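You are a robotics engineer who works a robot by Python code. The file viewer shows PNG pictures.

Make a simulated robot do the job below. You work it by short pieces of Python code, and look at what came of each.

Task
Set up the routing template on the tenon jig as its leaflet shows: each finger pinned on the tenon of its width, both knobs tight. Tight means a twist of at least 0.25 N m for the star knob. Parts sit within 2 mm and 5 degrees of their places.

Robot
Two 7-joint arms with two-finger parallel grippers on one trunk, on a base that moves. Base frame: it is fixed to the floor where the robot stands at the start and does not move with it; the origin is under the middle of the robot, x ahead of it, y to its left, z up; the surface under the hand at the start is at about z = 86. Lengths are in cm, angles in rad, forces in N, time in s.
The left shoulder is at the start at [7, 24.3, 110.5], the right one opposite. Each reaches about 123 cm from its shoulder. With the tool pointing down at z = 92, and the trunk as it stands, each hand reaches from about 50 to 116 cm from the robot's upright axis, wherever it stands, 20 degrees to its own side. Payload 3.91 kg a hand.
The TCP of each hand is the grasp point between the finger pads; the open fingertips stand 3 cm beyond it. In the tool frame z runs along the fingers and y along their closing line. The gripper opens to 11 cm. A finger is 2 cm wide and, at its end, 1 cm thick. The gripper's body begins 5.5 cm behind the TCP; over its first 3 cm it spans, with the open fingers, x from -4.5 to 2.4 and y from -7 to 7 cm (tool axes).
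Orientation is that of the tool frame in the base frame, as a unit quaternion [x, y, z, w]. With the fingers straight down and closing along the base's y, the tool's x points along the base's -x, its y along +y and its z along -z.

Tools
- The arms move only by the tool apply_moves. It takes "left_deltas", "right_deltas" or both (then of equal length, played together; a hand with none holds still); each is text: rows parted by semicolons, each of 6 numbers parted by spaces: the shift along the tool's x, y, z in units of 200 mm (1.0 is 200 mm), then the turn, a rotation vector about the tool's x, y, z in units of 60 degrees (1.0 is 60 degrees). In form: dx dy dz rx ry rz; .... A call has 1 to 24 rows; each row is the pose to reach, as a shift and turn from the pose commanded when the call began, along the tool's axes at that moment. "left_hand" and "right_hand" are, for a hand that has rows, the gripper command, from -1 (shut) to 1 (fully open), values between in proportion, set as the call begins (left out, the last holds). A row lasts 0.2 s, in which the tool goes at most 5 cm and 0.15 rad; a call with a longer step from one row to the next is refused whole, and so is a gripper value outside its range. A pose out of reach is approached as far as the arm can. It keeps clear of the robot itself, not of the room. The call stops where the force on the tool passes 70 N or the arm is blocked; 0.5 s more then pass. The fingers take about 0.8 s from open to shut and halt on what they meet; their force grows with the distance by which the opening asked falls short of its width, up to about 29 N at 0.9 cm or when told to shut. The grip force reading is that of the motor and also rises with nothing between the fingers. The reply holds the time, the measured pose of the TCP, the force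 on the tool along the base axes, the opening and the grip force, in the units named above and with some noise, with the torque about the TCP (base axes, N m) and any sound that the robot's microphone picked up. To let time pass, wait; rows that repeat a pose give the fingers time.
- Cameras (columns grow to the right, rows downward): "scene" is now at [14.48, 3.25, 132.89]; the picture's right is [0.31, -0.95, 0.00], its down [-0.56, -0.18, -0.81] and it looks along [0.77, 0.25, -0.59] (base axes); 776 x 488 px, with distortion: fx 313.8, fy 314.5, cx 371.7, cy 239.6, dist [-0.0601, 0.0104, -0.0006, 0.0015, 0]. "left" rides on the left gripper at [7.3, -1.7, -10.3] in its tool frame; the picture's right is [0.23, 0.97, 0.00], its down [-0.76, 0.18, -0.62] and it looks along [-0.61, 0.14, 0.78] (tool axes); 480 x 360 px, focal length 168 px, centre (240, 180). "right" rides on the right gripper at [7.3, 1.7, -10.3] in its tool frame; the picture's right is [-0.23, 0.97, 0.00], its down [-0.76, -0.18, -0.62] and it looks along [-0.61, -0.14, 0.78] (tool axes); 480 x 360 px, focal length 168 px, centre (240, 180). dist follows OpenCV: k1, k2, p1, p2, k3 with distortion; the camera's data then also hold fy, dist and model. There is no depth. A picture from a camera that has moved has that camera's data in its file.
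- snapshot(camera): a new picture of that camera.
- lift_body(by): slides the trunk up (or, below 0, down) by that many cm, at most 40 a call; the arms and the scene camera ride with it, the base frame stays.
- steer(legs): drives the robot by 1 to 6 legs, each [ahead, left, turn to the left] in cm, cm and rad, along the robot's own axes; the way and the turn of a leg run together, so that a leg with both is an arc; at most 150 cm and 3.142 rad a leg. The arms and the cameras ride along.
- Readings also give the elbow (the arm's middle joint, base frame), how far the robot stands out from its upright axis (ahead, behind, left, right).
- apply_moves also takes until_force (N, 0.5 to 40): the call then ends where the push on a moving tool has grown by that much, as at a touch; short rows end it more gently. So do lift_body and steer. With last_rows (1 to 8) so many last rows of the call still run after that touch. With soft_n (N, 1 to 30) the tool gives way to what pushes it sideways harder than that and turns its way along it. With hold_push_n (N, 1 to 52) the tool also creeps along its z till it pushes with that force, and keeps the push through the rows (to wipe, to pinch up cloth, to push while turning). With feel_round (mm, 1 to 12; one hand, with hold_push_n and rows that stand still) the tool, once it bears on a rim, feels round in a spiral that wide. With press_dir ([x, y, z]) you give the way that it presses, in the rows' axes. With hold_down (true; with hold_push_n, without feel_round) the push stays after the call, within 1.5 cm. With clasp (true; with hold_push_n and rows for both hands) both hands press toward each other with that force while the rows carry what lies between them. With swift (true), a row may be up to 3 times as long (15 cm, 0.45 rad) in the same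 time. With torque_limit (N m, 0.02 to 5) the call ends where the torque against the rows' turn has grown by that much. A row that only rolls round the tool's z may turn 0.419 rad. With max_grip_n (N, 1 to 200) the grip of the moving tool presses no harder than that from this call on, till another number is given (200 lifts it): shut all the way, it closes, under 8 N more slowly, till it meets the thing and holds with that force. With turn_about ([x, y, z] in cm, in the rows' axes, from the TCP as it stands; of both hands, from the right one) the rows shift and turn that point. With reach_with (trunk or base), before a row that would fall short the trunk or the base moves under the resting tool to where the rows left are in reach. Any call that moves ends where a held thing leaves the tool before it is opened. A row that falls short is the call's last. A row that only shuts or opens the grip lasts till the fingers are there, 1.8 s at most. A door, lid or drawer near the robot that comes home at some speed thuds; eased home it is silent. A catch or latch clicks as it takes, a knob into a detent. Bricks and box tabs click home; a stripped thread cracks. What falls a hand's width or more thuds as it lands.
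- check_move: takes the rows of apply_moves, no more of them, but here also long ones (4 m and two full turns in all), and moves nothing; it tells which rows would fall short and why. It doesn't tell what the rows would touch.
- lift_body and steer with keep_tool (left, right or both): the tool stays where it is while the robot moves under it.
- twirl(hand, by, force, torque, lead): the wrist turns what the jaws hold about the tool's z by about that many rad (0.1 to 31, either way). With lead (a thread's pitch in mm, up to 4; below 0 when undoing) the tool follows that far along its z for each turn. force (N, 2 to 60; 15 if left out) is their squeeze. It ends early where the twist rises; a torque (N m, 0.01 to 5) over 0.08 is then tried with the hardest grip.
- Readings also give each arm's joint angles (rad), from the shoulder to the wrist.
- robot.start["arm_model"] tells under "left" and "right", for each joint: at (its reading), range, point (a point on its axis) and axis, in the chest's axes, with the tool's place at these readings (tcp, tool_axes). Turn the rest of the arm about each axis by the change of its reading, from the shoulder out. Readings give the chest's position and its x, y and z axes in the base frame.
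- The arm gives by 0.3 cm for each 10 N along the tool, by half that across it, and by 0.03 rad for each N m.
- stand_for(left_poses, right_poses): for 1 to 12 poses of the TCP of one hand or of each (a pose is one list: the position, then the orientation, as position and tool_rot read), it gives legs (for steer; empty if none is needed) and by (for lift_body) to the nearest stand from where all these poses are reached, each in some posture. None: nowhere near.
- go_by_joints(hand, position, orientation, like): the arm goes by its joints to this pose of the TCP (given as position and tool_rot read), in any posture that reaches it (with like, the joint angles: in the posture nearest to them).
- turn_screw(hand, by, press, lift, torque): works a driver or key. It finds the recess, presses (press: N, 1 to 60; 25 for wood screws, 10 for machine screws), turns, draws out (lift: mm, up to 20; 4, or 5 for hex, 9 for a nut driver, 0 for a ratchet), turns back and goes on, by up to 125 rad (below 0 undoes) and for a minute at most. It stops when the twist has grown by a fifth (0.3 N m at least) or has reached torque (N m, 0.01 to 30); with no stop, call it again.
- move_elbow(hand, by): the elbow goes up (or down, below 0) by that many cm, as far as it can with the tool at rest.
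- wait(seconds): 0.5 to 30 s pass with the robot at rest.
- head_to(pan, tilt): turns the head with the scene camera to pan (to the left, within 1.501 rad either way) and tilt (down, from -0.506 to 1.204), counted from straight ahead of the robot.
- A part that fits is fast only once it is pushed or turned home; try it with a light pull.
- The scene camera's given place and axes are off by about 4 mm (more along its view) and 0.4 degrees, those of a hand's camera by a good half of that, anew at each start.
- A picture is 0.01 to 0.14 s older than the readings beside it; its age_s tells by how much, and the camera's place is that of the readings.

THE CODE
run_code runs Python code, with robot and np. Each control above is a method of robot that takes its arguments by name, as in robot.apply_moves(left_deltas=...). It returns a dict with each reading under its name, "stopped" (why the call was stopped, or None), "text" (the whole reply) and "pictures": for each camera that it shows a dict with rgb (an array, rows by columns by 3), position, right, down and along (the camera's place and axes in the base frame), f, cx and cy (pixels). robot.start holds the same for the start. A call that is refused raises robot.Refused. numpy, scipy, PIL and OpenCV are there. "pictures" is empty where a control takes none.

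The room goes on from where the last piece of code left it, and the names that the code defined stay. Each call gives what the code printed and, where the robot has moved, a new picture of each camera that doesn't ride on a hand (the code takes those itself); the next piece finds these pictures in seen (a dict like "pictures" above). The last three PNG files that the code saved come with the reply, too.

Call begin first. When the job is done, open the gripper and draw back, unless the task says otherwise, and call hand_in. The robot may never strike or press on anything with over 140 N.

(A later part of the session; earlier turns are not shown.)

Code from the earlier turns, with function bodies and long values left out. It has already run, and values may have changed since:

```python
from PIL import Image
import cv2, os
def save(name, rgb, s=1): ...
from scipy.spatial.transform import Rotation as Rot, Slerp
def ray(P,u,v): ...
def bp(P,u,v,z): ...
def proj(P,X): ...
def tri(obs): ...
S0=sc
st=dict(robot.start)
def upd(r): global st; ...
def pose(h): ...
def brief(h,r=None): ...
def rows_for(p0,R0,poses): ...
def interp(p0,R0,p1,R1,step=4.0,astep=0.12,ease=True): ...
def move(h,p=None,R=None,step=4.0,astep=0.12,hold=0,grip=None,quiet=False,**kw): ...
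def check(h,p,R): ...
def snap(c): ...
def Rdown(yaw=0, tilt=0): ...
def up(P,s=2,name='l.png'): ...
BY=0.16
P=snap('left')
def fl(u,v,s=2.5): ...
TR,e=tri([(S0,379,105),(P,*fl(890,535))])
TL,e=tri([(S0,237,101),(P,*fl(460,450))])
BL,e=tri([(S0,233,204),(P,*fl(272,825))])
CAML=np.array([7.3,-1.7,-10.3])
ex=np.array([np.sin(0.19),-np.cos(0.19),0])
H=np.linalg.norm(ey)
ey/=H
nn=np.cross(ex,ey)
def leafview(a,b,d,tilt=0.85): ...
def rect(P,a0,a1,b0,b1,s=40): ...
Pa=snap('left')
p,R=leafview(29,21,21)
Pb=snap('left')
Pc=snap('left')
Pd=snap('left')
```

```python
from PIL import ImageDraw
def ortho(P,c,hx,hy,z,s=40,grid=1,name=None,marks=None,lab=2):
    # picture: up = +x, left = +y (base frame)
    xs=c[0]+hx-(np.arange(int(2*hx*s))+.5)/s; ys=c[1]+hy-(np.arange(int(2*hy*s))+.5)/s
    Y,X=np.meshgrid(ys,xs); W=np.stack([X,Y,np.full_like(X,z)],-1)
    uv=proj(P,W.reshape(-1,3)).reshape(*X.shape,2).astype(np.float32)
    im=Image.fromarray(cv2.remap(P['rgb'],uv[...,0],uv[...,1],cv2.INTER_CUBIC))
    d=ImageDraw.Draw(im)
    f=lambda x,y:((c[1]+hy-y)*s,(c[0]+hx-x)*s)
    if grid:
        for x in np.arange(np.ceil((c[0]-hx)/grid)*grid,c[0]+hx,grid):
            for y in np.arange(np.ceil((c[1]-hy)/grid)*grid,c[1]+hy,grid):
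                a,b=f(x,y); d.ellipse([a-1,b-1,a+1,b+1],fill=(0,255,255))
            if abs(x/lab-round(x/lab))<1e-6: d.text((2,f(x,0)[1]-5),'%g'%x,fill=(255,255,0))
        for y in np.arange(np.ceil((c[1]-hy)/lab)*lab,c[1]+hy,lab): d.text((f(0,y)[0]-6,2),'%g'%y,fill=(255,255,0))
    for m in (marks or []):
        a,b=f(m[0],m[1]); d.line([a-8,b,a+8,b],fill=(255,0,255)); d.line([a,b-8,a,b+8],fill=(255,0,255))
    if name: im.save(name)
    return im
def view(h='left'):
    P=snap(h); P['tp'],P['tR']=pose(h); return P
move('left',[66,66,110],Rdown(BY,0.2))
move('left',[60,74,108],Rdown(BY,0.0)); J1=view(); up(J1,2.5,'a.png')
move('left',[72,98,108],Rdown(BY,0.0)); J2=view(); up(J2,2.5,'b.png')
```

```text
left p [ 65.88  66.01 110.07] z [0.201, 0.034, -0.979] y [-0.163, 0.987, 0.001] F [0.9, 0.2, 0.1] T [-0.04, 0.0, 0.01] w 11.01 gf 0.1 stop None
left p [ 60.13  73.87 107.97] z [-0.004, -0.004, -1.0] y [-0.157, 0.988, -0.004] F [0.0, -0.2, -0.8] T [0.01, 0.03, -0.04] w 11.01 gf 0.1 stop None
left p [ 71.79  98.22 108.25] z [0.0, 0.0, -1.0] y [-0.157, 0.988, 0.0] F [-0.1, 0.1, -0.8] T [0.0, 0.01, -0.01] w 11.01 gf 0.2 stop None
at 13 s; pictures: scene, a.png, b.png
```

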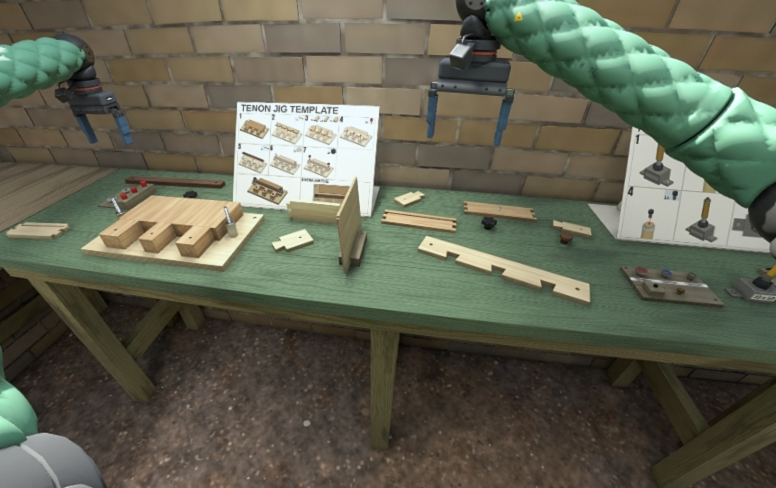

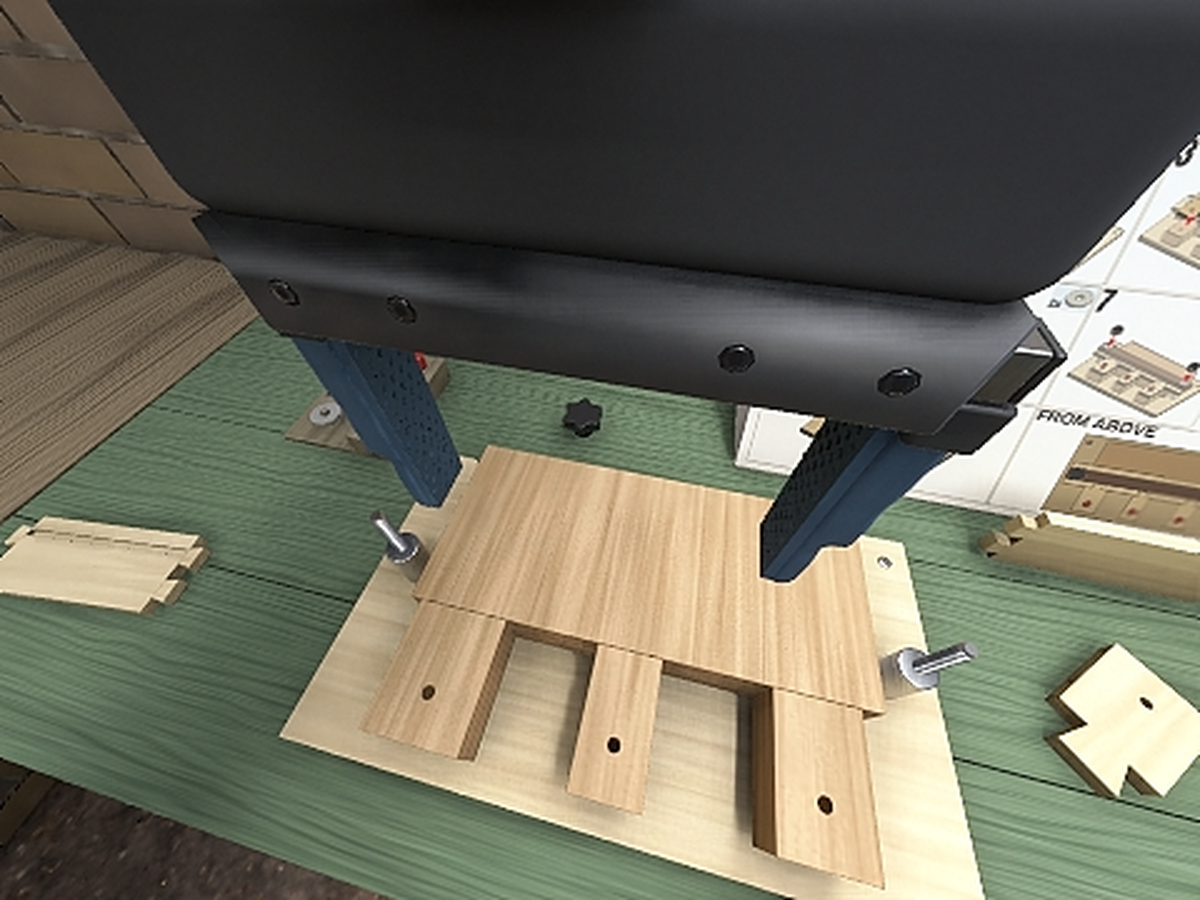

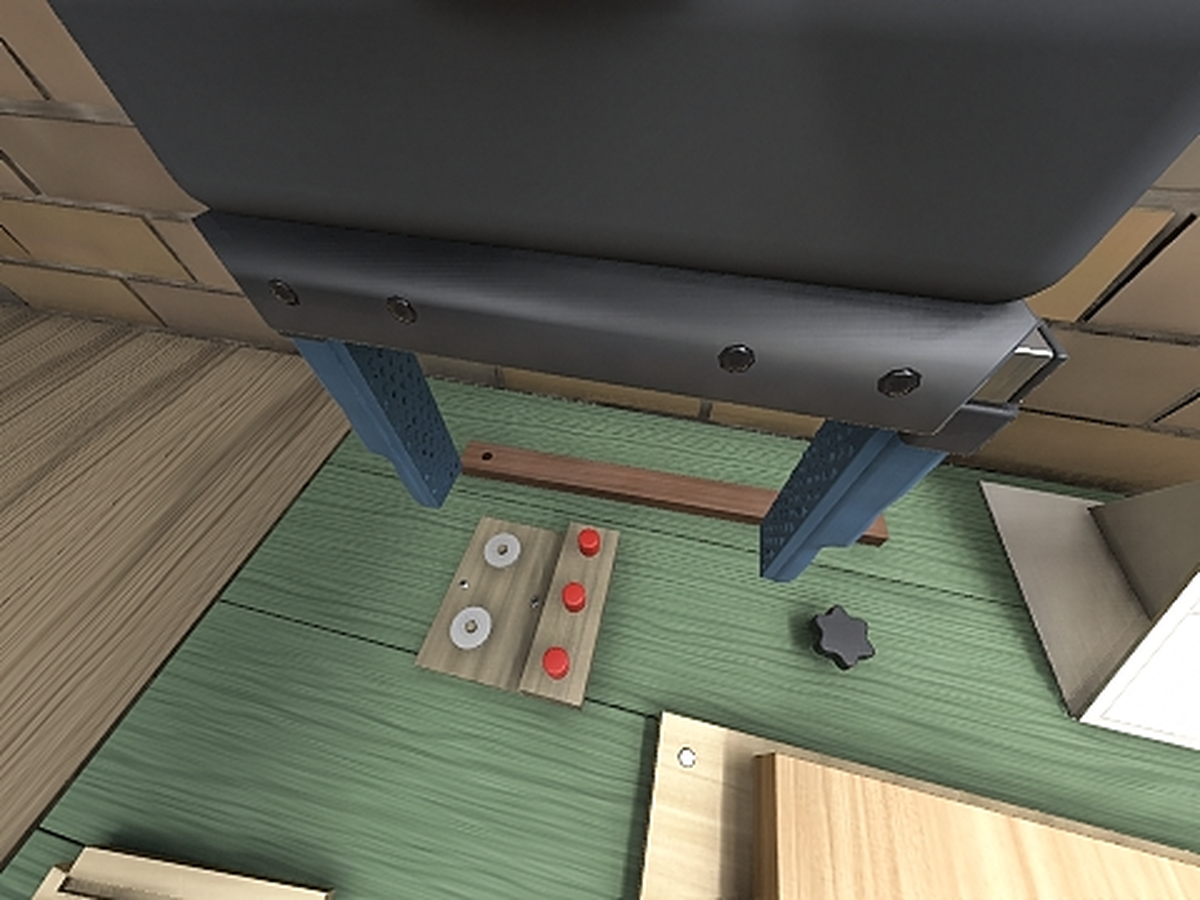

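```python
h1=bp(J1,*fl(428,692),91); h2=bp(J1,*fl(614,745),91); h3=bp(J1,*fl(825,805),91)
print(tri([(S0,115.3,228),(J1,*fl(428,692))]),tri([(S0,151.7,232.3),(J1,*fl(614,745))]),tri([(S0,190,236),(J1,*fl(825,805))]))
print(tri([(S0,225,205.5),(J1,*fl(972,650))]),tri([(S0,112,196.5),(J1,*fl(377,515))]))
for i in range(4):
    r=upd(robot.wait(seconds=0.5)); print(r['left_position'],r['left_tool_rot'],r['left_contact_force'],r['left_wrist_torque'],r['left_joint angles'])
    P=snap('left'); print(P['position'],P['right'].tolist())
print(r['text'])
```

```text
(array([53.24, 81.1 , 91.85]), [array([ 0.2, -0.1]), array([ 0.3, -0.2])]) (array([54.87, 70.81, 91.71]), [array([ 0.3, -0.1]), array([ 0.4, -0.4])]) (array([56.51, 60.57, 91.79]), [array([ 0.2, -0.2]), array([ 0.3, -0.4])])
(array([64.84, 55.96, 96.01]), [array([ 0.1, -0.1]), array([ 0.2, -0.2])]) (array([59.76, 88.03, 95.99]), [array([ 0.2, -0.1]), array([ 0.4, -0.2])])
[71.96, 98.11, 108.18] [-0.079, 0.997, 0.001, 0.0] [0.0, -0.8, 0.2] [0.05, -0.01, 0.0] [-0.909, 1.979, 0.817, 0.803, 1.838, -1.635, -0.286]
[ 65.13  95.2  118.41] [-0.3797, 0.9251, 0.0027]
[71.98, 98.14, 108.13] [-0.079, 0.997, 0.001, -0.001] [-0.5, 0.1, -0.5] [0.05, 0.01, 0.03] [-0.913, 1.981, 0.817, 0.799, 1.84, -1.635, -0.288]
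[ 65.16  95.23 118.36] [-0.38, 0.925, 0.0026]
[71.96, 98.14, 108.14] [-0.079, 0.997, 0.001, 0.0] [0.0, -0.4, 0.5] [0.02, -0.02, 0.04] [-0.913, 1.981, 0.817, 0.799, 1.84, -1.635, -0.288]
[ 65.14  95.24 118.37] [-0.38, 0.925, 0.0025]
[71.96, 98.14, 108.15] [-0.079, 0.997, 0.001, 0.0] [-0.2, 0.6, -0.6] [-0.01, 0.03, 0.0] [-0.913, 1.981, 0.817, 0.799, 1.84, -1.635, -0.288]
[ 65.14  95.23 118.38] [-0.3799, 0.925, 0.0026]
clock: 14.8
left_position: [71.96, 98.14, 108.15]
left_tool_rot: [-0.079, 0.997, 0.001, 0.0]
left_contact_force: [-0.2, 0.6, -0.6]
left_mean force: [0.24, -0.12, -0.11]
left_wrist_torque: [-0.01, 0.03, 0.0]
left_gripper_width: 11.01
left_gripper_force: 0.0
left_joint angles: [-0.913, 1.981, 0.817, 0.799, 1.84, -1.635, -0.288]
left_elbow: [27.37, 72.86, 123.65]
right_position: [75.22, 4.95, 116.88]
right_tool_rot: [-0.001, 1.0, -0.001, -0.001]
right_contact_force: [0.1, 0.7, -0.1]
right_mean force: [0.36, -0.29, -0.2]
right_wrist_torque: [0.0, 0.02, -0.01]
right_gripper_width: 11.0
right_gripper_force: 0.0
right_joint angles: [1.651, 0.339, -1.183, 1.62, -1.475, 1.974, -1.827]
right_elbow: [58.8, -38.84, 116.83]
trunk travel left (down, up): [-55.5, 38.5]
robot x, y, heading: [-0.12, 0.05, 0.004]
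stands out: [80.7, 27.0, 105.3, 47.3]
chest position: [1.08, 0.52, 110.92]
chest axes: [[1.0, -0.0001, -0.0096], [0.0, 1.0, -0.0051], [0.0096, 0.0051, 0.9999]]
head pan, tilt: [0.311, 0.623]
at 15 s; pictures: scene
```

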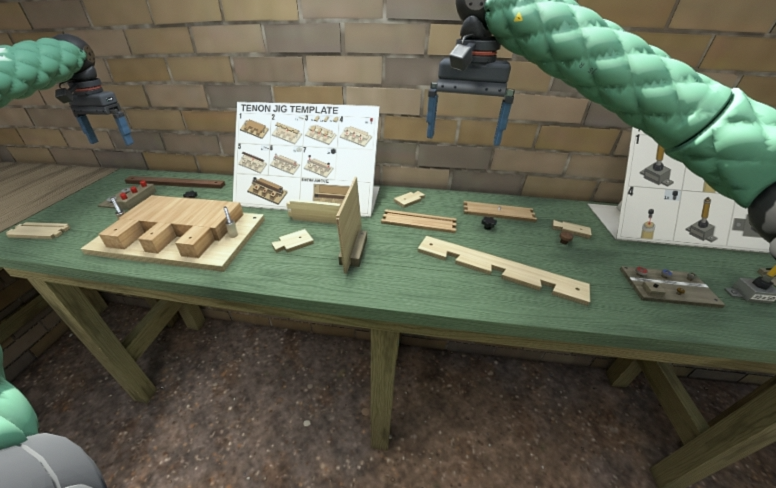

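```python
def settle(t=0.5): return upd(robot.wait(seconds=t))
def view(h='left',w=True):
    if w: settle()
    P=snap(h); P['tp'],P['tR']=pose(h); return P
def go(h,p=None,R=None,it=1,**kw):
    p0,R0=pose(h); p=p0 if p is None else np.array(p,float); R=R0 if R is None else R
    q=kw.pop('quiet',False)
    r=move(h,p,R,quiet=True,**kw); 
    if r['stopped']: brief(h,r); return r
    settle()
    kw.pop('grip',None)
    for i in range(it):
        pm,Rm=pose(h)
        if np.linalg.norm(pm-p)<0.04 and (Rm.inv()*R).magnitude()<0.003: break
        r=move(h,p,R,quiet=True,**kw)
        if r['stopped']: break
        settle()
    if not q: brief(h); 
    return r
CV=[]
for p,yaw,t in [([60,85,104],BY,0),([57,72,104],BY,0),([62,62,104],BY,0),([60,60,104],BY-0.7,0),([57,72,103],BY-0.8,-0.1),([56,82,103],BY-0.6,0.1),([58,84,104],BY+0.8,0),([58,72,103],BY+0.9,0.15),([60,62,104],BY+0.7,-0.1),([52,70,103],BY,0.4),([60,72,108],BY,-0.3),([58,72,116],BY,0)]:
    go('left',p,Rdown(yaw,t),it=0,quiet=True); CV.append(view(w=False)); brief('left')
def sheet(Ps,name,cols=4,s=1):
    ims=[np.ascontiguousarray(P['rgb'][::-1,::-1]) for P in Ps]
    while len(ims)%cols: ims.append(np.zeros_like(ims[0]))
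    save(name,np.vstack([np.hstack(ims[i:i+cols]) for i in range(0,len(ims),cols)]),s)
sheet(CV,'a.png')
```

```text
left p [ 59.91  84.98 103.97] z [-0.0, 0.004, -1.0] y [-0.159, 0.987, 0.004] F [0.0, 0.4, -1.4] T [0.02, -0.01, 0.0] w 11.01 gf 0.0 stop None
left p [ 57.04  71.92 104.04] z [0.002, 0.0, -1.0] y [-0.161, 0.987, -0.0] F [0.6, -0.7, -0.3] T [-0.01, 0.02, 0.03] w 11.01 gf 0.0 stop None
left p [ 61.94  61.96 104.15] z [0.002, 0.0, -1.0] y [-0.161, 0.987, -0.0] F [-0.2, 0.1, 0.4] T [0.01, 0.01, -0.03] w 11.01 gf 0.1 stop None
left p [ 60.08  60.02 103.92] z [-0.001, -0.004, -1.0] y [0.516, 0.857, -0.004] F [0.7, 0.6, 0.1] T [0.0, 0.02, -0.01] w 11.01 gf 0.1 stop None
left p [ 57.    72.14 103.11] z [-0.081, 0.06, -0.995] y [0.597, 0.802, 0.0] F [0.6, 0.7, -0.8] T [0.0, 0.0, -0.01] w 11.01 gf 0.1 stop None
left p [ 55.95  81.81 102.95] z [0.089, -0.04, -0.995] y [0.424, 0.906, 0.001] F [0.2, 0.5, 0.8] T [0.0, 0.0, -0.01] w 11.01 gf 0.1 stop None
left p [ 58.17  84.06 103.84] z [-0.001, -0.003, -1.0] y [-0.819, 0.573, -0.001] F [0.9, 0.9, 0.0] T [0.03, 0.01, -0.01] w 11.01 gf 0.1 stop None
left p [ 57.98  72.15 103.21] z [0.076, 0.127, -0.989] y [-0.87, 0.494, -0.003] F [-0.1, -0.5, -0.3] T [0.0, -0.03, -0.02] w 11.01 gf 0.1 stop None
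left p [ 60.09  61.93 103.94] z [-0.067, -0.075, -0.995] y [-0.76, 0.65, 0.002] F [0.3, -1.1, 0.1] T [-0.01, -0.01, -0.02] w 11.01 gf 0.1 stop None
left p [ 51.77  69.9  102.79] z [0.386, 0.065, -0.92] y [-0.161, 0.987, 0.002] F [-0.2, 0.0, 1.2] T [-0.01, -0.01, 0.01] w 11.01 gf 0.1 stop None
left p [ 60.17  71.94 108.09] z [-0.292, -0.045, -0.955] y [-0.159, 0.987, 0.002] F [-0.3, -0.5, -1.1] T [0.0, 0.01, 0.0] w 11.01 gf 0.0 stop None
left p [ 57.8   72.15 116.15] z [-0.004, -0.004, -1.0] y [-0.161, 0.987, -0.004] F [0.2, 0.1, -0.5] T [0.01, 0.0, -0.01] w 11.01 gf 0.0 stop None
at 39 s; pictures: scene, a.png
```

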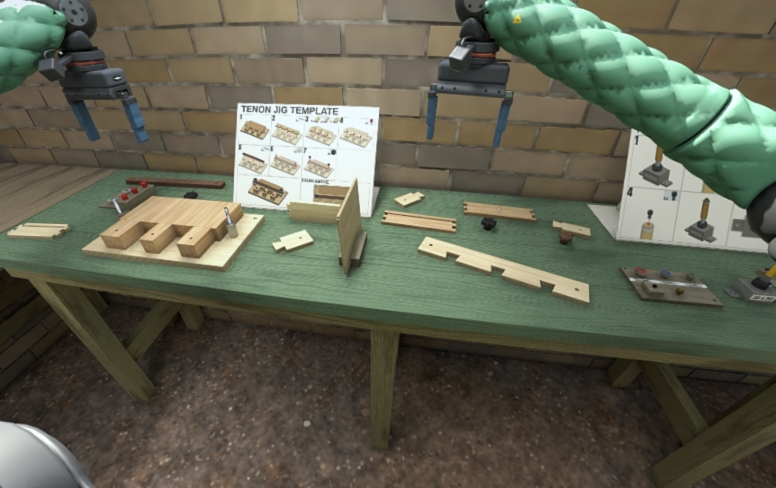

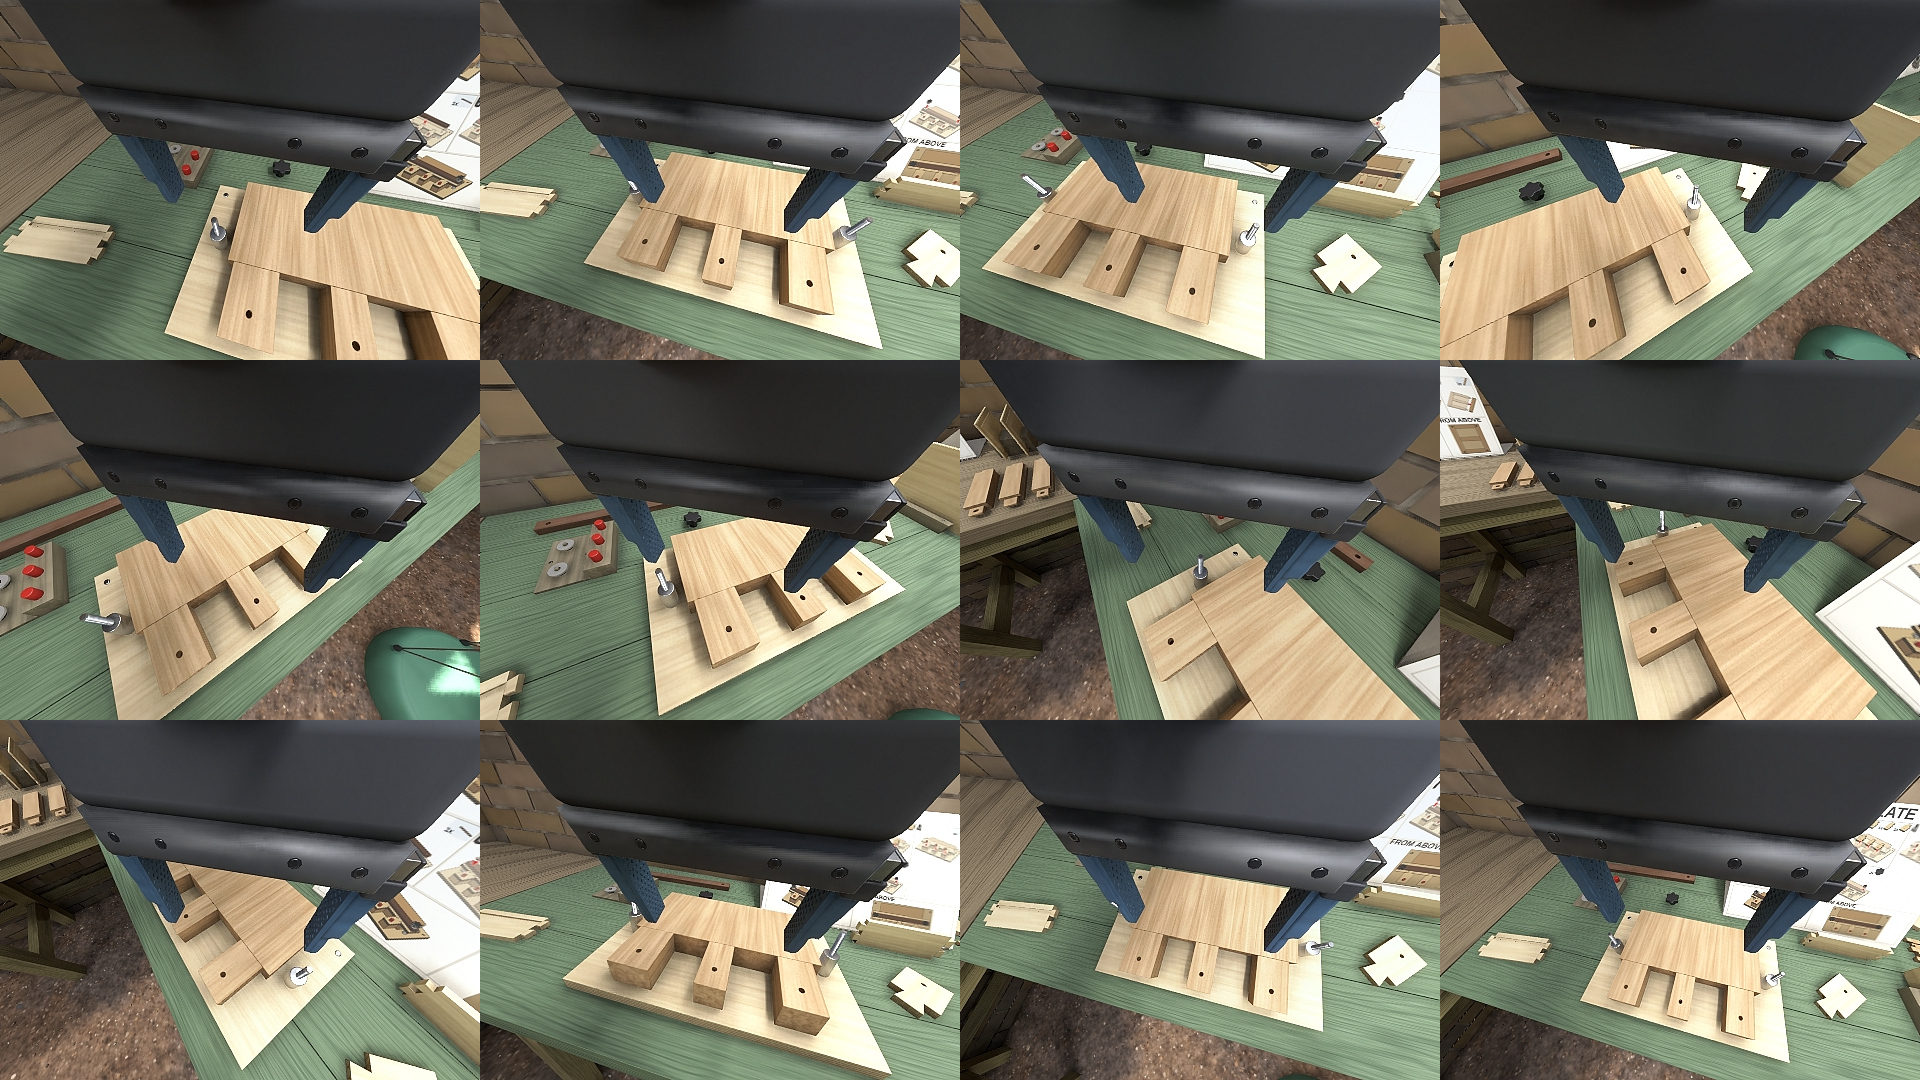

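```python
from scipy.optimize import least_squares
from scipy import ndimage as ndi
def blob(P,uv,r=7,ch=0,dark=True):
    g=P['rgb'][...,ch].astype(float)
    u,v=np.round(uv).astype(int)
    if u<r+3 or v<r+3 or u>g.shape[1]-r-4 or v>g.shape[0]-r-4: return None
    for it in range(2):
        if u<r or v<r or u>g.shape[1]-r-1 or v>g.shape[0]-r-1: return None
        w=g[v-r:v+r+1,u-r:u+r+1]
        bg=np.median(w); lo=w.min()
        if bg<120 or bg-lo<60: return None
        m=np.clip((bg-0.25*(bg-lo)-w)/(0.4*(bg-lo)),0,1)
        lb,n=ndi.label(m>0.3)
        if n==0: return None
        cs=ndi.center_of_mass(m,lb,range(1,n+1)); k=np.argmin([np.hypot(c[0]-r,c[1]-r) for c in cs])+1
        mk=ndi.binary_dilation(lb==k)
        c=ndi.center_of_mass(m*mk); res=np.array([u-r+c[1],v-r+c[0]]); area=(m*mk).sum()
        touch=(lb==k)[0].any() or (lb==k)[-1].any() or (lb==k)[:,0].any() or (lb==k)[:,-1].any()
        u,v=np.round(res).astype(int)
    if touch: return None
    return res,area
Hs=np.array([[53.24,81.1,91.85],[54.87,70.81,91.71],[56.51,60.57,91.79]])
obs=[]
for i,P in enumerate(CV+[J1]):
    for j,X in enumerate(Hs):
        if (X-P['position'])@P['along']<1: continue
        uv=proj(P,X)[0]; b=blob(P,uv)
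        if b is not None and i<12: obs.append((i,j,b[0])); print(i,j,uv,b[0]-uv,round(b[1],1))
def corr(P,c):
    M=np.stack([P['right'],P['down'],P['along']],1)
    M=Rot.from_matrix(M).as_matrix()
    M2=M@Rot.from_rotvec(c[3:6]).as_matrix()
    Q=dict(P); Q['position']=np.array(P['position'])+M@c[:3]; Q['right'],Q['down'],Q['along']=M2.T
    if 'dist' not in P: Q['cx']=P['cx']-0.5; Q['cy']=P['cy']-0.5
    return Q
def resid(x):
    c=x[:6];X=x[6:].reshape(-1,3)
    return np.concatenate([proj(corr(CV[i],c),X[j])[0]-uv for i,j,uv in obs]+[c[:3]/0.25*0.2,c[3:]/0.005*0.2])
s=least_squares(resid,np.r_[np.zeros(6),Hs.ravel()],loss='soft_l1',f_scale=0.4)
print(s.x[:6].round(4).tolist(),s.x[6:].reshape(-1,3),np.std(s.fun[:-6]))
print(np.sqrt(np.diag(np.linalg.inv(s.jac.T@s.jac))).round(4)*0.2)
print(s.fun[:-6].reshape(-1,2).T)
```

```text
0 0 [231.41  44.77] [-0.92  0.42] 41.1
0 1 [124.33  12.67] [-0.92  0.87] 58.0
1 0 [316.18 118.05] [-1.58 -0.09] 21.6
1 1 [239.07  98.03] [-1.09  0.45] 25.0
1 2 [150.71  75.72] [-0.92  0.31] 32.9
2 0 [404.36 112.33] [-1.69 -0.1 ] 22.1
2 1 [331.25  91.47] [-0.73  0.24] 27.8
2 2 [248.1   68.11] [-0.77  0.09] 33.9
3 1 [326.79  35.69] [0.28 0.78] 48.1
3 2 [235.87  87.97] [0.12 0.64] 27.2
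4 0 [300.42  64.2 ] [-0.29  0.83] 37.8
4 1 [222.48 117.8 ] [0.48 0.68] 22.9
5 0 [231.37  89.17] [-0.78  1.29] 30.6
5 1 [156.97 120.39] [0.01 1.54] 19.3
5 2 [ 99.35 145.13] [0.37 0.85] 11.4
6 0 [269.95  79.92] [-1.21 -1.93] 31.3
7 0 [289.4 156.9] [-0.57 -0.82] 12.0
7 1 [266.57  89.8 ] [-0.77 -0.39] 32.5
8 1 [294.67 163.26] [-1.17  0.08] 13.4
8 2 [258.18 105.62] [-1.79 -0.71] 24.7
9 0 [321.07 129.24] [-0.41 -0.46] 17.3
9 1 [245.27 109.86] [-0.21  0.4 ] 18.4
9 2 [157.98  88.99] [-0.4  -0.02] 23.5
10 0 [301.28 120.24] [-0.74  0.41] 14.7
10 1 [238.64 104.62] [-0.4   0.73] 14.8
10 2 [168.74  87.24] [-0.59  0.75] 19.9
11 0 [294.11  91.58] [-0.67  1.08] 12.4
11 1 [239.28  76.37] [-0.29  1.35] 10.8
11 2 [179.05  59.97] [-0.36  1.35] 14.8
[-0.1137, 0.2602, 0.1821, 0.0121, -0.0001, 0.002] [[53.41 80.99 91.82]
 [55.03 70.76 91.81]
 [56.68 60.49 91.74]] 0.2975739636040229
[0.04 0.05 0.03 0.   0.   0.   0.01 0.02 0.04 0.01 0.01 0.04 0.02 0.02 0.04]
[[-0.33  0.26  0.52  0.48  0.39  0.52  0.35 -0.17 -0.01 -0.02 -0.07 -0.08  0.49 -0.03 -0.19 -0.13 -0.17 -0.26  0.8   0.6  -0.64 -0.42 -0.04 -0.18
  -0.13 -0.07 -0.47 -0.36 -0.12]
 [-0.08  0.06  0.05  0.12  0.16 -0.13  0.11  0.21  0.1   0.12  0.22  0.14 -0.6  -0.49 -0.12  0.43 -0.05 -0.43  0.07 -0.08  0.06  0.19 -0.06 -0.02
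  -0.1   0.08 -0.38 -0.2  -0.09]]
at 39 s; pictures: none, as the robot has not moved
```

```python
def corr2(P,c):
    Q=corr(P,c[:6]); Q['f']=P['f']*(1+c[6]); Q['dist']=np.array([c[7],0,0,0,0.]); Q['cx']+=c[8]; Q['cy']+=c[9]; return Q
for free in ([6],[7],[6,7],[6,7,8,9]):
    def resid2(x):
        c=np.zeros(10); c[:6]=x[:6]; c[free]=x[15:]; X=x[6:15].reshape(-1,3)
        return np.concatenate([proj(corr2(CV[i],c),X[j])[0]-uv for i,j,uv in obs]+[c[:3]/0.25*0.2,c[3:6]/0.005*0.2])
    s2=least_squares(resid2,np.r_[s.x,np.zeros(len(free))],loss='soft_l1',f_scale=0.4,x_scale='jac')
    print(free,s2.x[:6].round(4).tolist(),s2.x[15:].round(4).tolist(),s2.x[6:15],np.std(s2.fun[:-6]))
tiles=[]
for i,j,uv in obs:
    u,v=np.round(uv).astype(int); t=cv2.resize(CV[i]['rgb'][max(v-8,0):v+9,u-8:u+9],(170,170),interpolation=cv2.INTER_NEAREST)
    cv2.circle(t,(int((uv[0]-u+8.5)*10),int((uv[1]-v+8.5)*10)),2,(0,255,0),-1); tiles.append(t)
while len(tiles)%8: tiles.append(tiles[0]*0)
save('a.png',np.vstack([np.hstack(tiles[i:i+8]) for i in range(0,len(tiles),8)]))
```

```text
[6] [-0.113, 0.1757, 0.3253, 0.0088, -0.0002, 0.0022] [-0.0096] [53.39 80.99 91.81 55.02 70.76 91.78 56.65 60.48 91.75] 0.28720380843158466
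[7] [-0.1149, 0.2567, 0.1918, 0.012, -0.0, 0.002] [-0.0006] [53.41 80.99 91.82 55.03 70.76 91.81 56.68 60.49 91.74] 0.29750601109795866
[6, 7] [-0.1127, 0.1511, 0.3847, 0.008, -0.0001, 0.0022] [-0.011, -0.0021] [53.39 80.99 91.81 55.02 70.76 91.78 56.65 60.49 91.75] 0.2846928867881468
[6, 7, 8, 9] [-0.0542, 0.2315, 0.2678, 0.0063, 0.0012, 0.0027] [-0.006, -0.0024, 0.7539, 0.8691] [53.4  80.99 91.82 55.03 70.77 91.78 56.66 60.49 91.75] 0.2785167039416069
at 39 s; pictures: a.png
```

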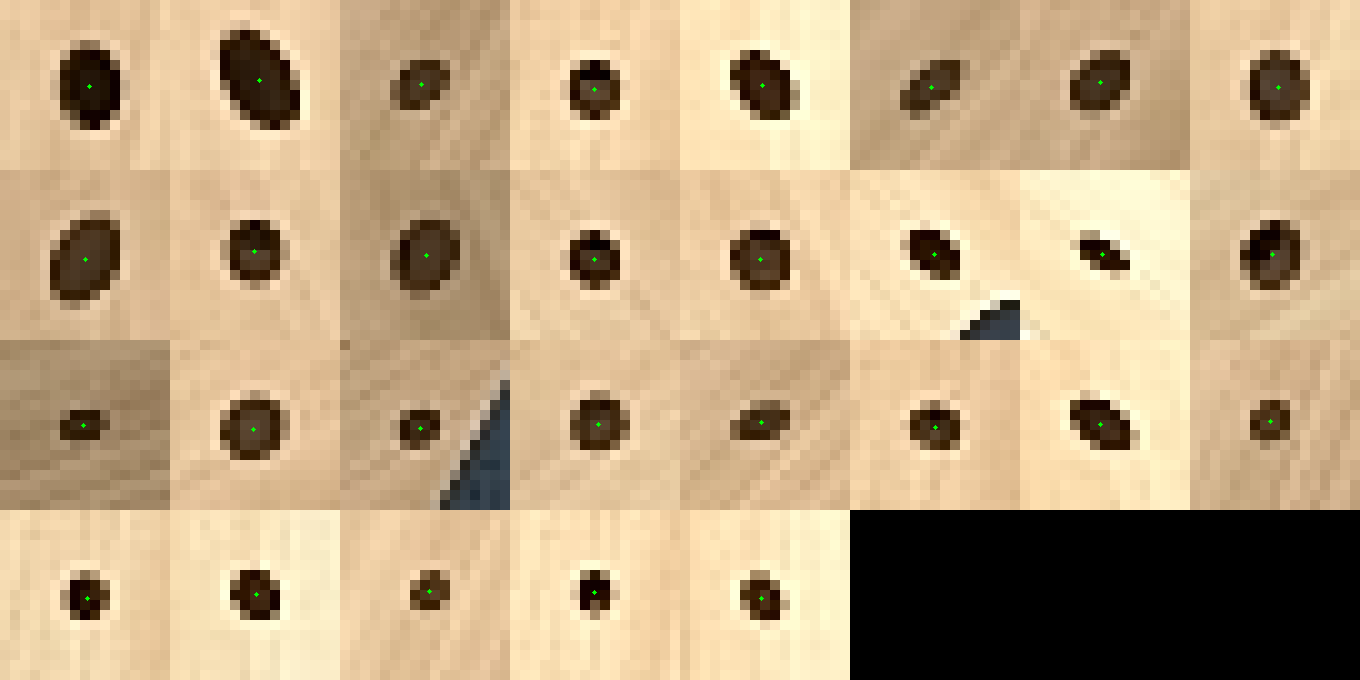

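```python
CAL={'left':s.x[:6].copy(),'right':np.zeros(6),'scene':np.zeros(6)}
def view(h='left',w=True):
    if w: settle()
    P0=snap(h); P=corr(P0,CAL[h]); P['raw']=P0
    if h!='scene': P['tp'],P['tR']=pose(h)
    return P
CVc=[corr(P,CAL['left']) for P in CV]
def multi(Ps,c,h,z,name,s=60,cols=4,grid=0.5,marks=None,lab=1):
    ims=[np.array(ortho(P,c,h,h,z,s,grid,marks=marks,lab=lab)) for P in Ps]
    while len(ims)%cols: ims.append(np.zeros_like(ims[0]))
    save(name,np.vstack([np.hstack(ims[i:i+cols]) for i in range(0,len(ims),cols)]))
multi([CVc[i] for i in (0,2,4,5,6,7)],(60,88),2,96,'a.png',s=100,cols=3)
multi([CVc[i] for i in (1,2,3,8,9,10)],(65,56),2,96,'b.png',s=100,cols=3)
ortho(CVc[11],(62,72),15,22,91.8,32,name='c.png')
```

```text
at 39 s; pictures: a.png, b.png, c.png
```

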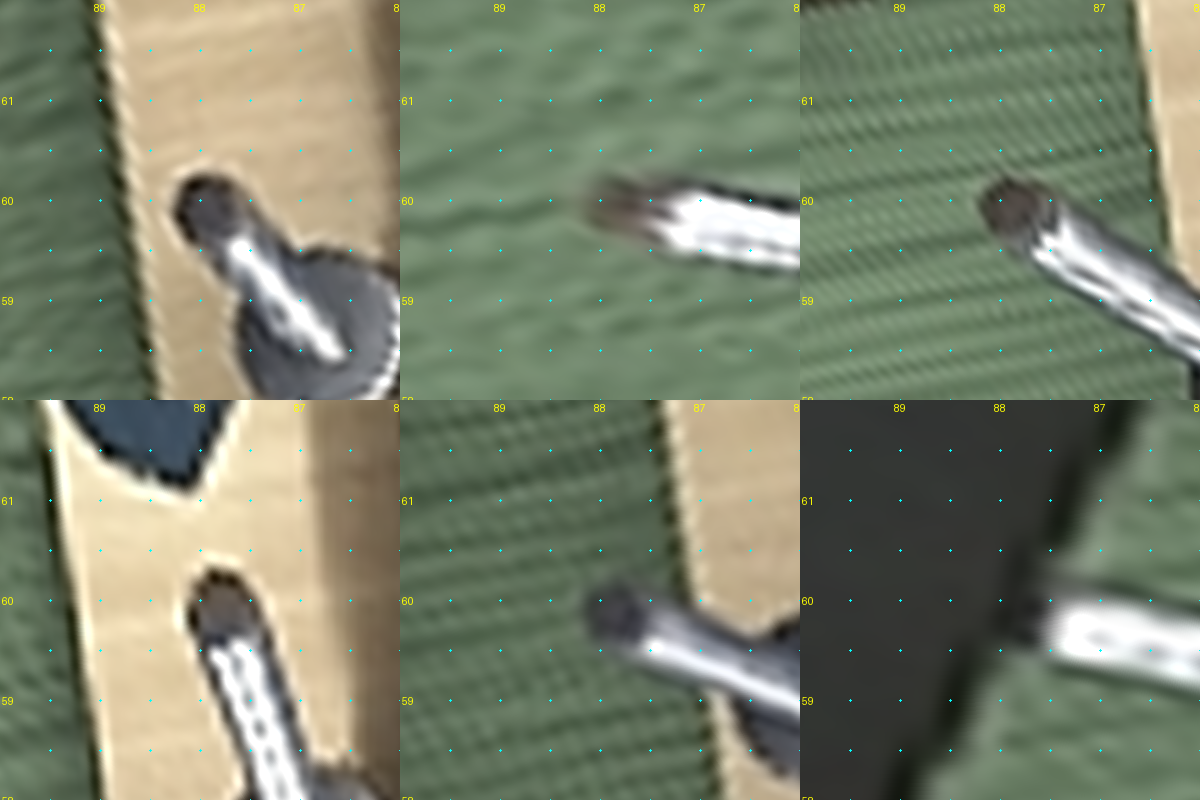

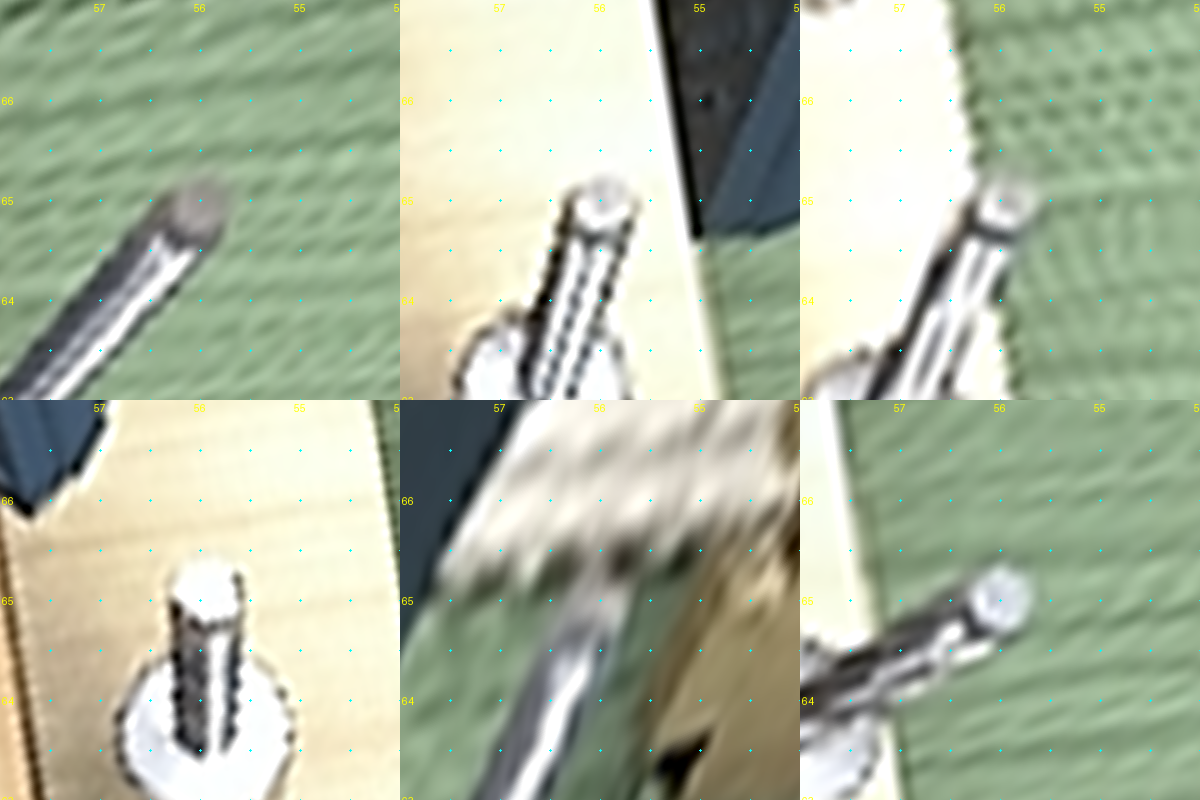

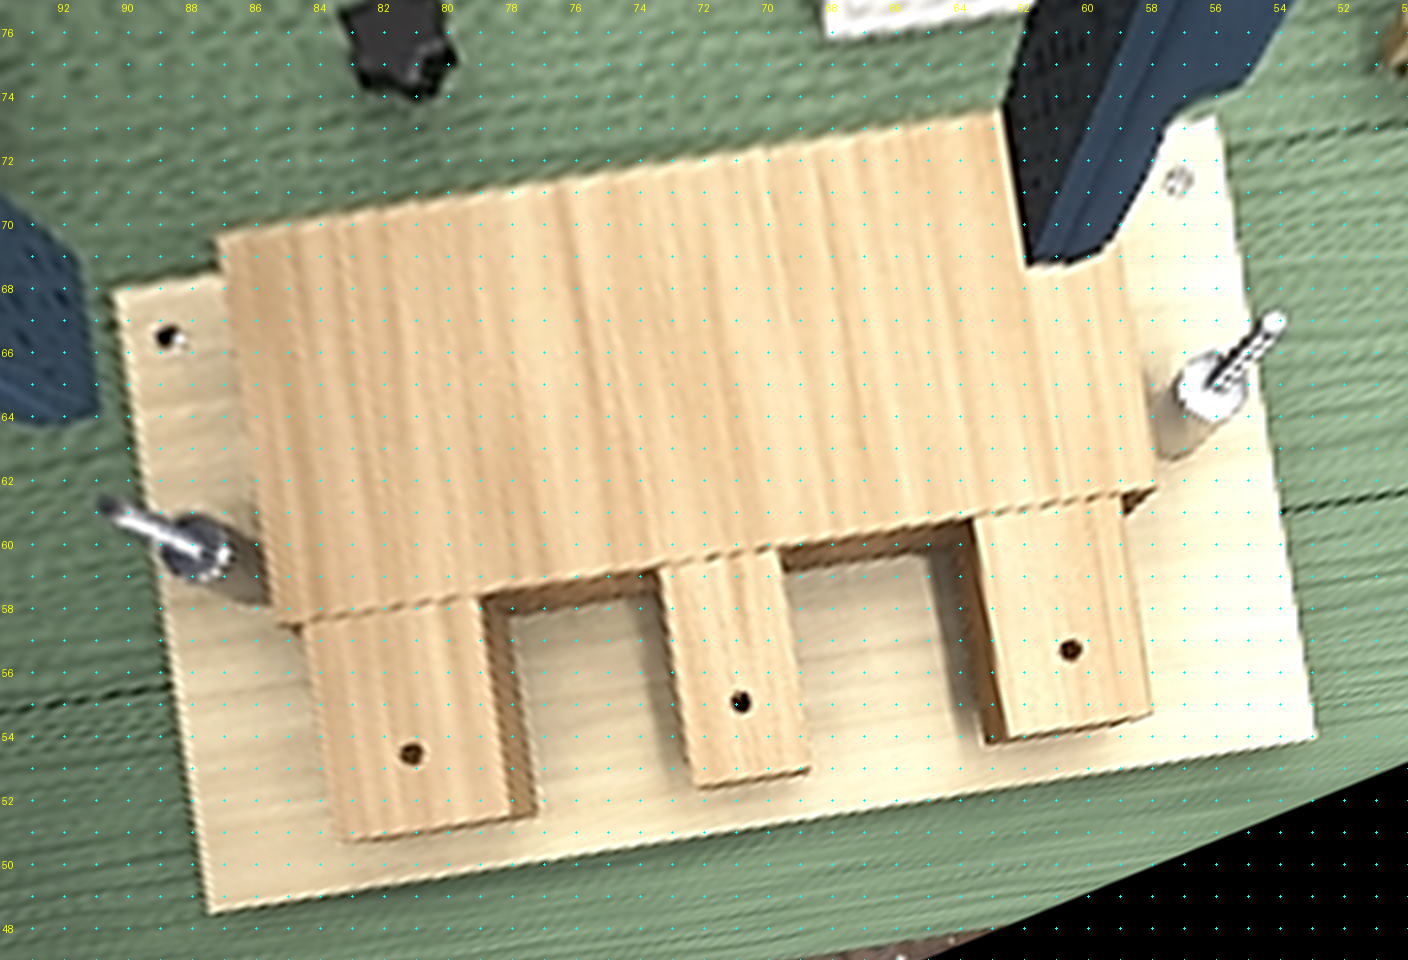

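```python
SL=np.array([59.92,87.85,96.0]); SR=np.array([64.97,55.97,96.0]); HT=s.x[6:].reshape(-1,3).copy(); JY=0.1575
check('right',[48,-35,117],Rdown(0,0))
move('right',[48,-35,117],Rdown(0,0)); print(st['right_joint angles'],st['right_elbow'],st['stands out'])
for i,(pan,tilt) in enumerate([(-1.3,0.7),(1.3,0.7),(0,1.15)]):
    r=upd(robot.head_to(pan=pan,tilt=tilt)); P=snap('scene'); save('abc'[i]+'.png',P['rgb'])
r=upd(robot.head_to(pan=0.2,tilt=0.65))
```

```text
every row is in reach
right p [ 47.74 -35.14 117.06] z [0.002, -0.002, -1.0] y [0.0, 1.0, -0.002] F [-0.5, 0.2, 0.3] T [0.01, -0.04, -0.01] w 11.0 gf 0.0 stop None
[1.923, 1.304, -1.335, 2.316, -1.096, 1.909, -2.033] [23.46, -75.89, 118.06] [63.8, 27.0, 85.4, 83.8]
at 51 s; pictures: scene, a.png, b.png, c.png
```

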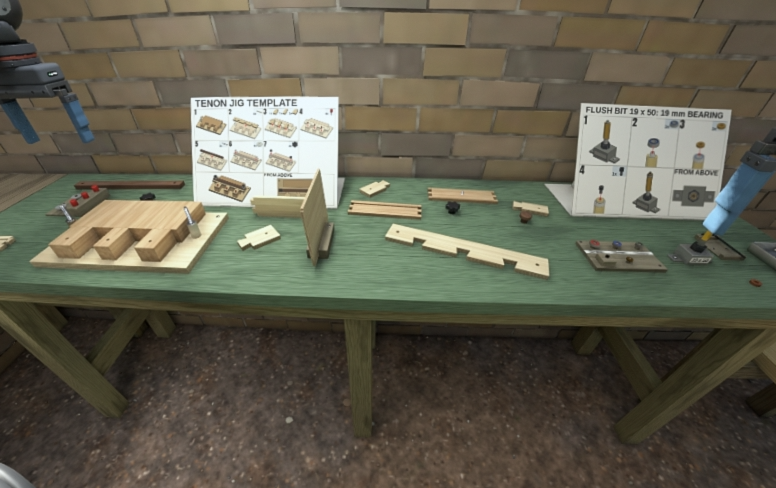

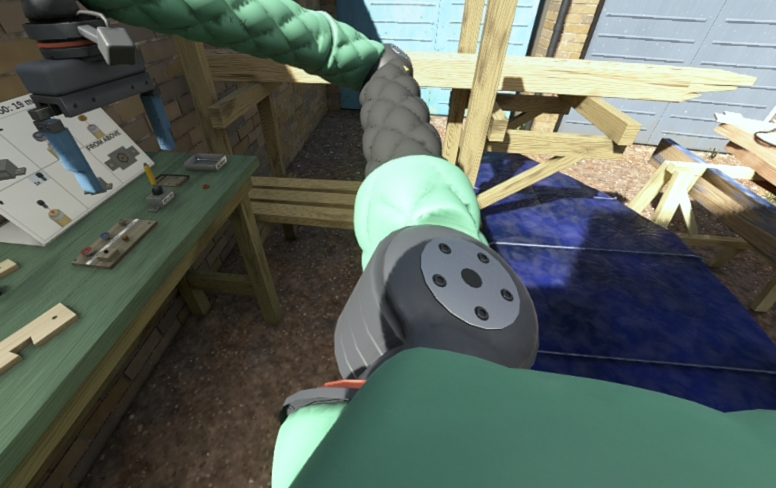

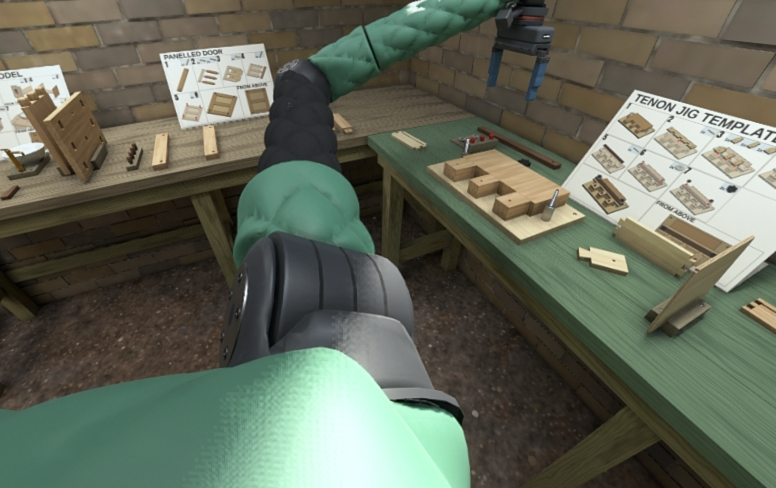

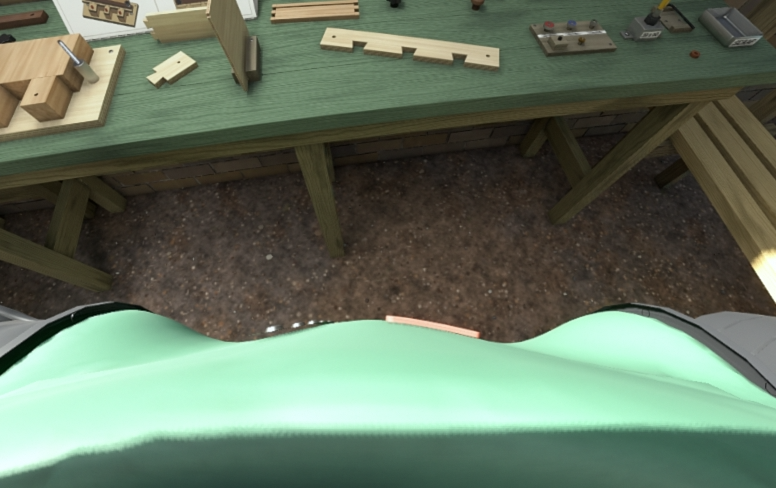

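```python
check('right',[42,-58,117],Rdown(0,0))
move('right',[42,-58,117],Rdown(0,0)); print(st['right_joint angles'],st['right_elbow'],st['stands out'])
r=upd(robot.steer(legs=[[13,0,0]])); print(r['stopped'],r['robot x, y, heading'])
go('left',[57,72,108],Rdown(BY,0),it=0); P=view()
for X in HT:
    uv=proj(P,X)[0]; b=blob(P,uv); print(b[0]-uv, bp(P,*b[0],91.8))
print(st['left_joint angles'],st['left_elbow'])
for p,y in (([74,-8,89.2],np.pi/2-0.14),([74,-8,89.2],-np.pi/2-0.14),([62.4,72,95],np.pi/2+0.157),([62.4,72,95],-np.pi/2+0.157)):
    check('left',p,Rdown(y))
```

```text
right hand would fall short: row 1 (row 1: joint 6 at its end (1 is at the shoulder); short by 9.4 cm and 0.0 rad; another posture of the arm reaches the last pose; with reach_with the robot looks for a place from which the rows are in reach)
right p [ 41.98 -57.84 116.91] z [0.0, -0.002, -1.0] y [0.0, 1.0, -0.002] F [0.3, 0.4, 0.6] T [-0.06, -0.05, 0.01] w 11.0 gf 0.0 stop None
[1.457, 1.747, -0.925, 2.203, -1.22, 1.976, -2.604] [0.68, -78.06, 114.97] [63.8, 27.0, 85.3, 86.5]
None [13.09, -0.09, -0.004]
left p [ 57.18  72.12 107.8 ] z [-0.002, -0.0, -1.0] y [-0.159, 0.987, 0.0] F [-0.2, -0.1, -0.2] T [-0.01, -0.02, 0.0] w 11.01 gf 0.0 stop None
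[-0.42 -0.15] [53.41 80.93 91.8 ]
[-0.59 -0.13] [55.05 70.68 91.8 ]
[-0.71 -0.25] [56.67 60.42 91.8 ]
[-0.927, 1.309, 1.365, 2.009, 1.604, -2.019, 0.361] [12.04, 77.3, 105.28]
left hand would fall short: row 1 (row 1: joint 1, 2 at its end (1 is at the shoulder); short by 13.6 cm and 0.209 rad; another posture of the arm reaches the last pose; with reach_with the robot looks for a place from which the rows are in reach)
left hand would fall short: row 1 (row 1: joint 1, 2 at its end (1 is at the shoulder); short by 13.6 cm and 0.314 rad; another posture of the arm reaches the last pose; with reach_with the robot looks for a place from which the rows are in reach)
every row is in reach
every row is in reach
at 62 s; pictures: scene
```

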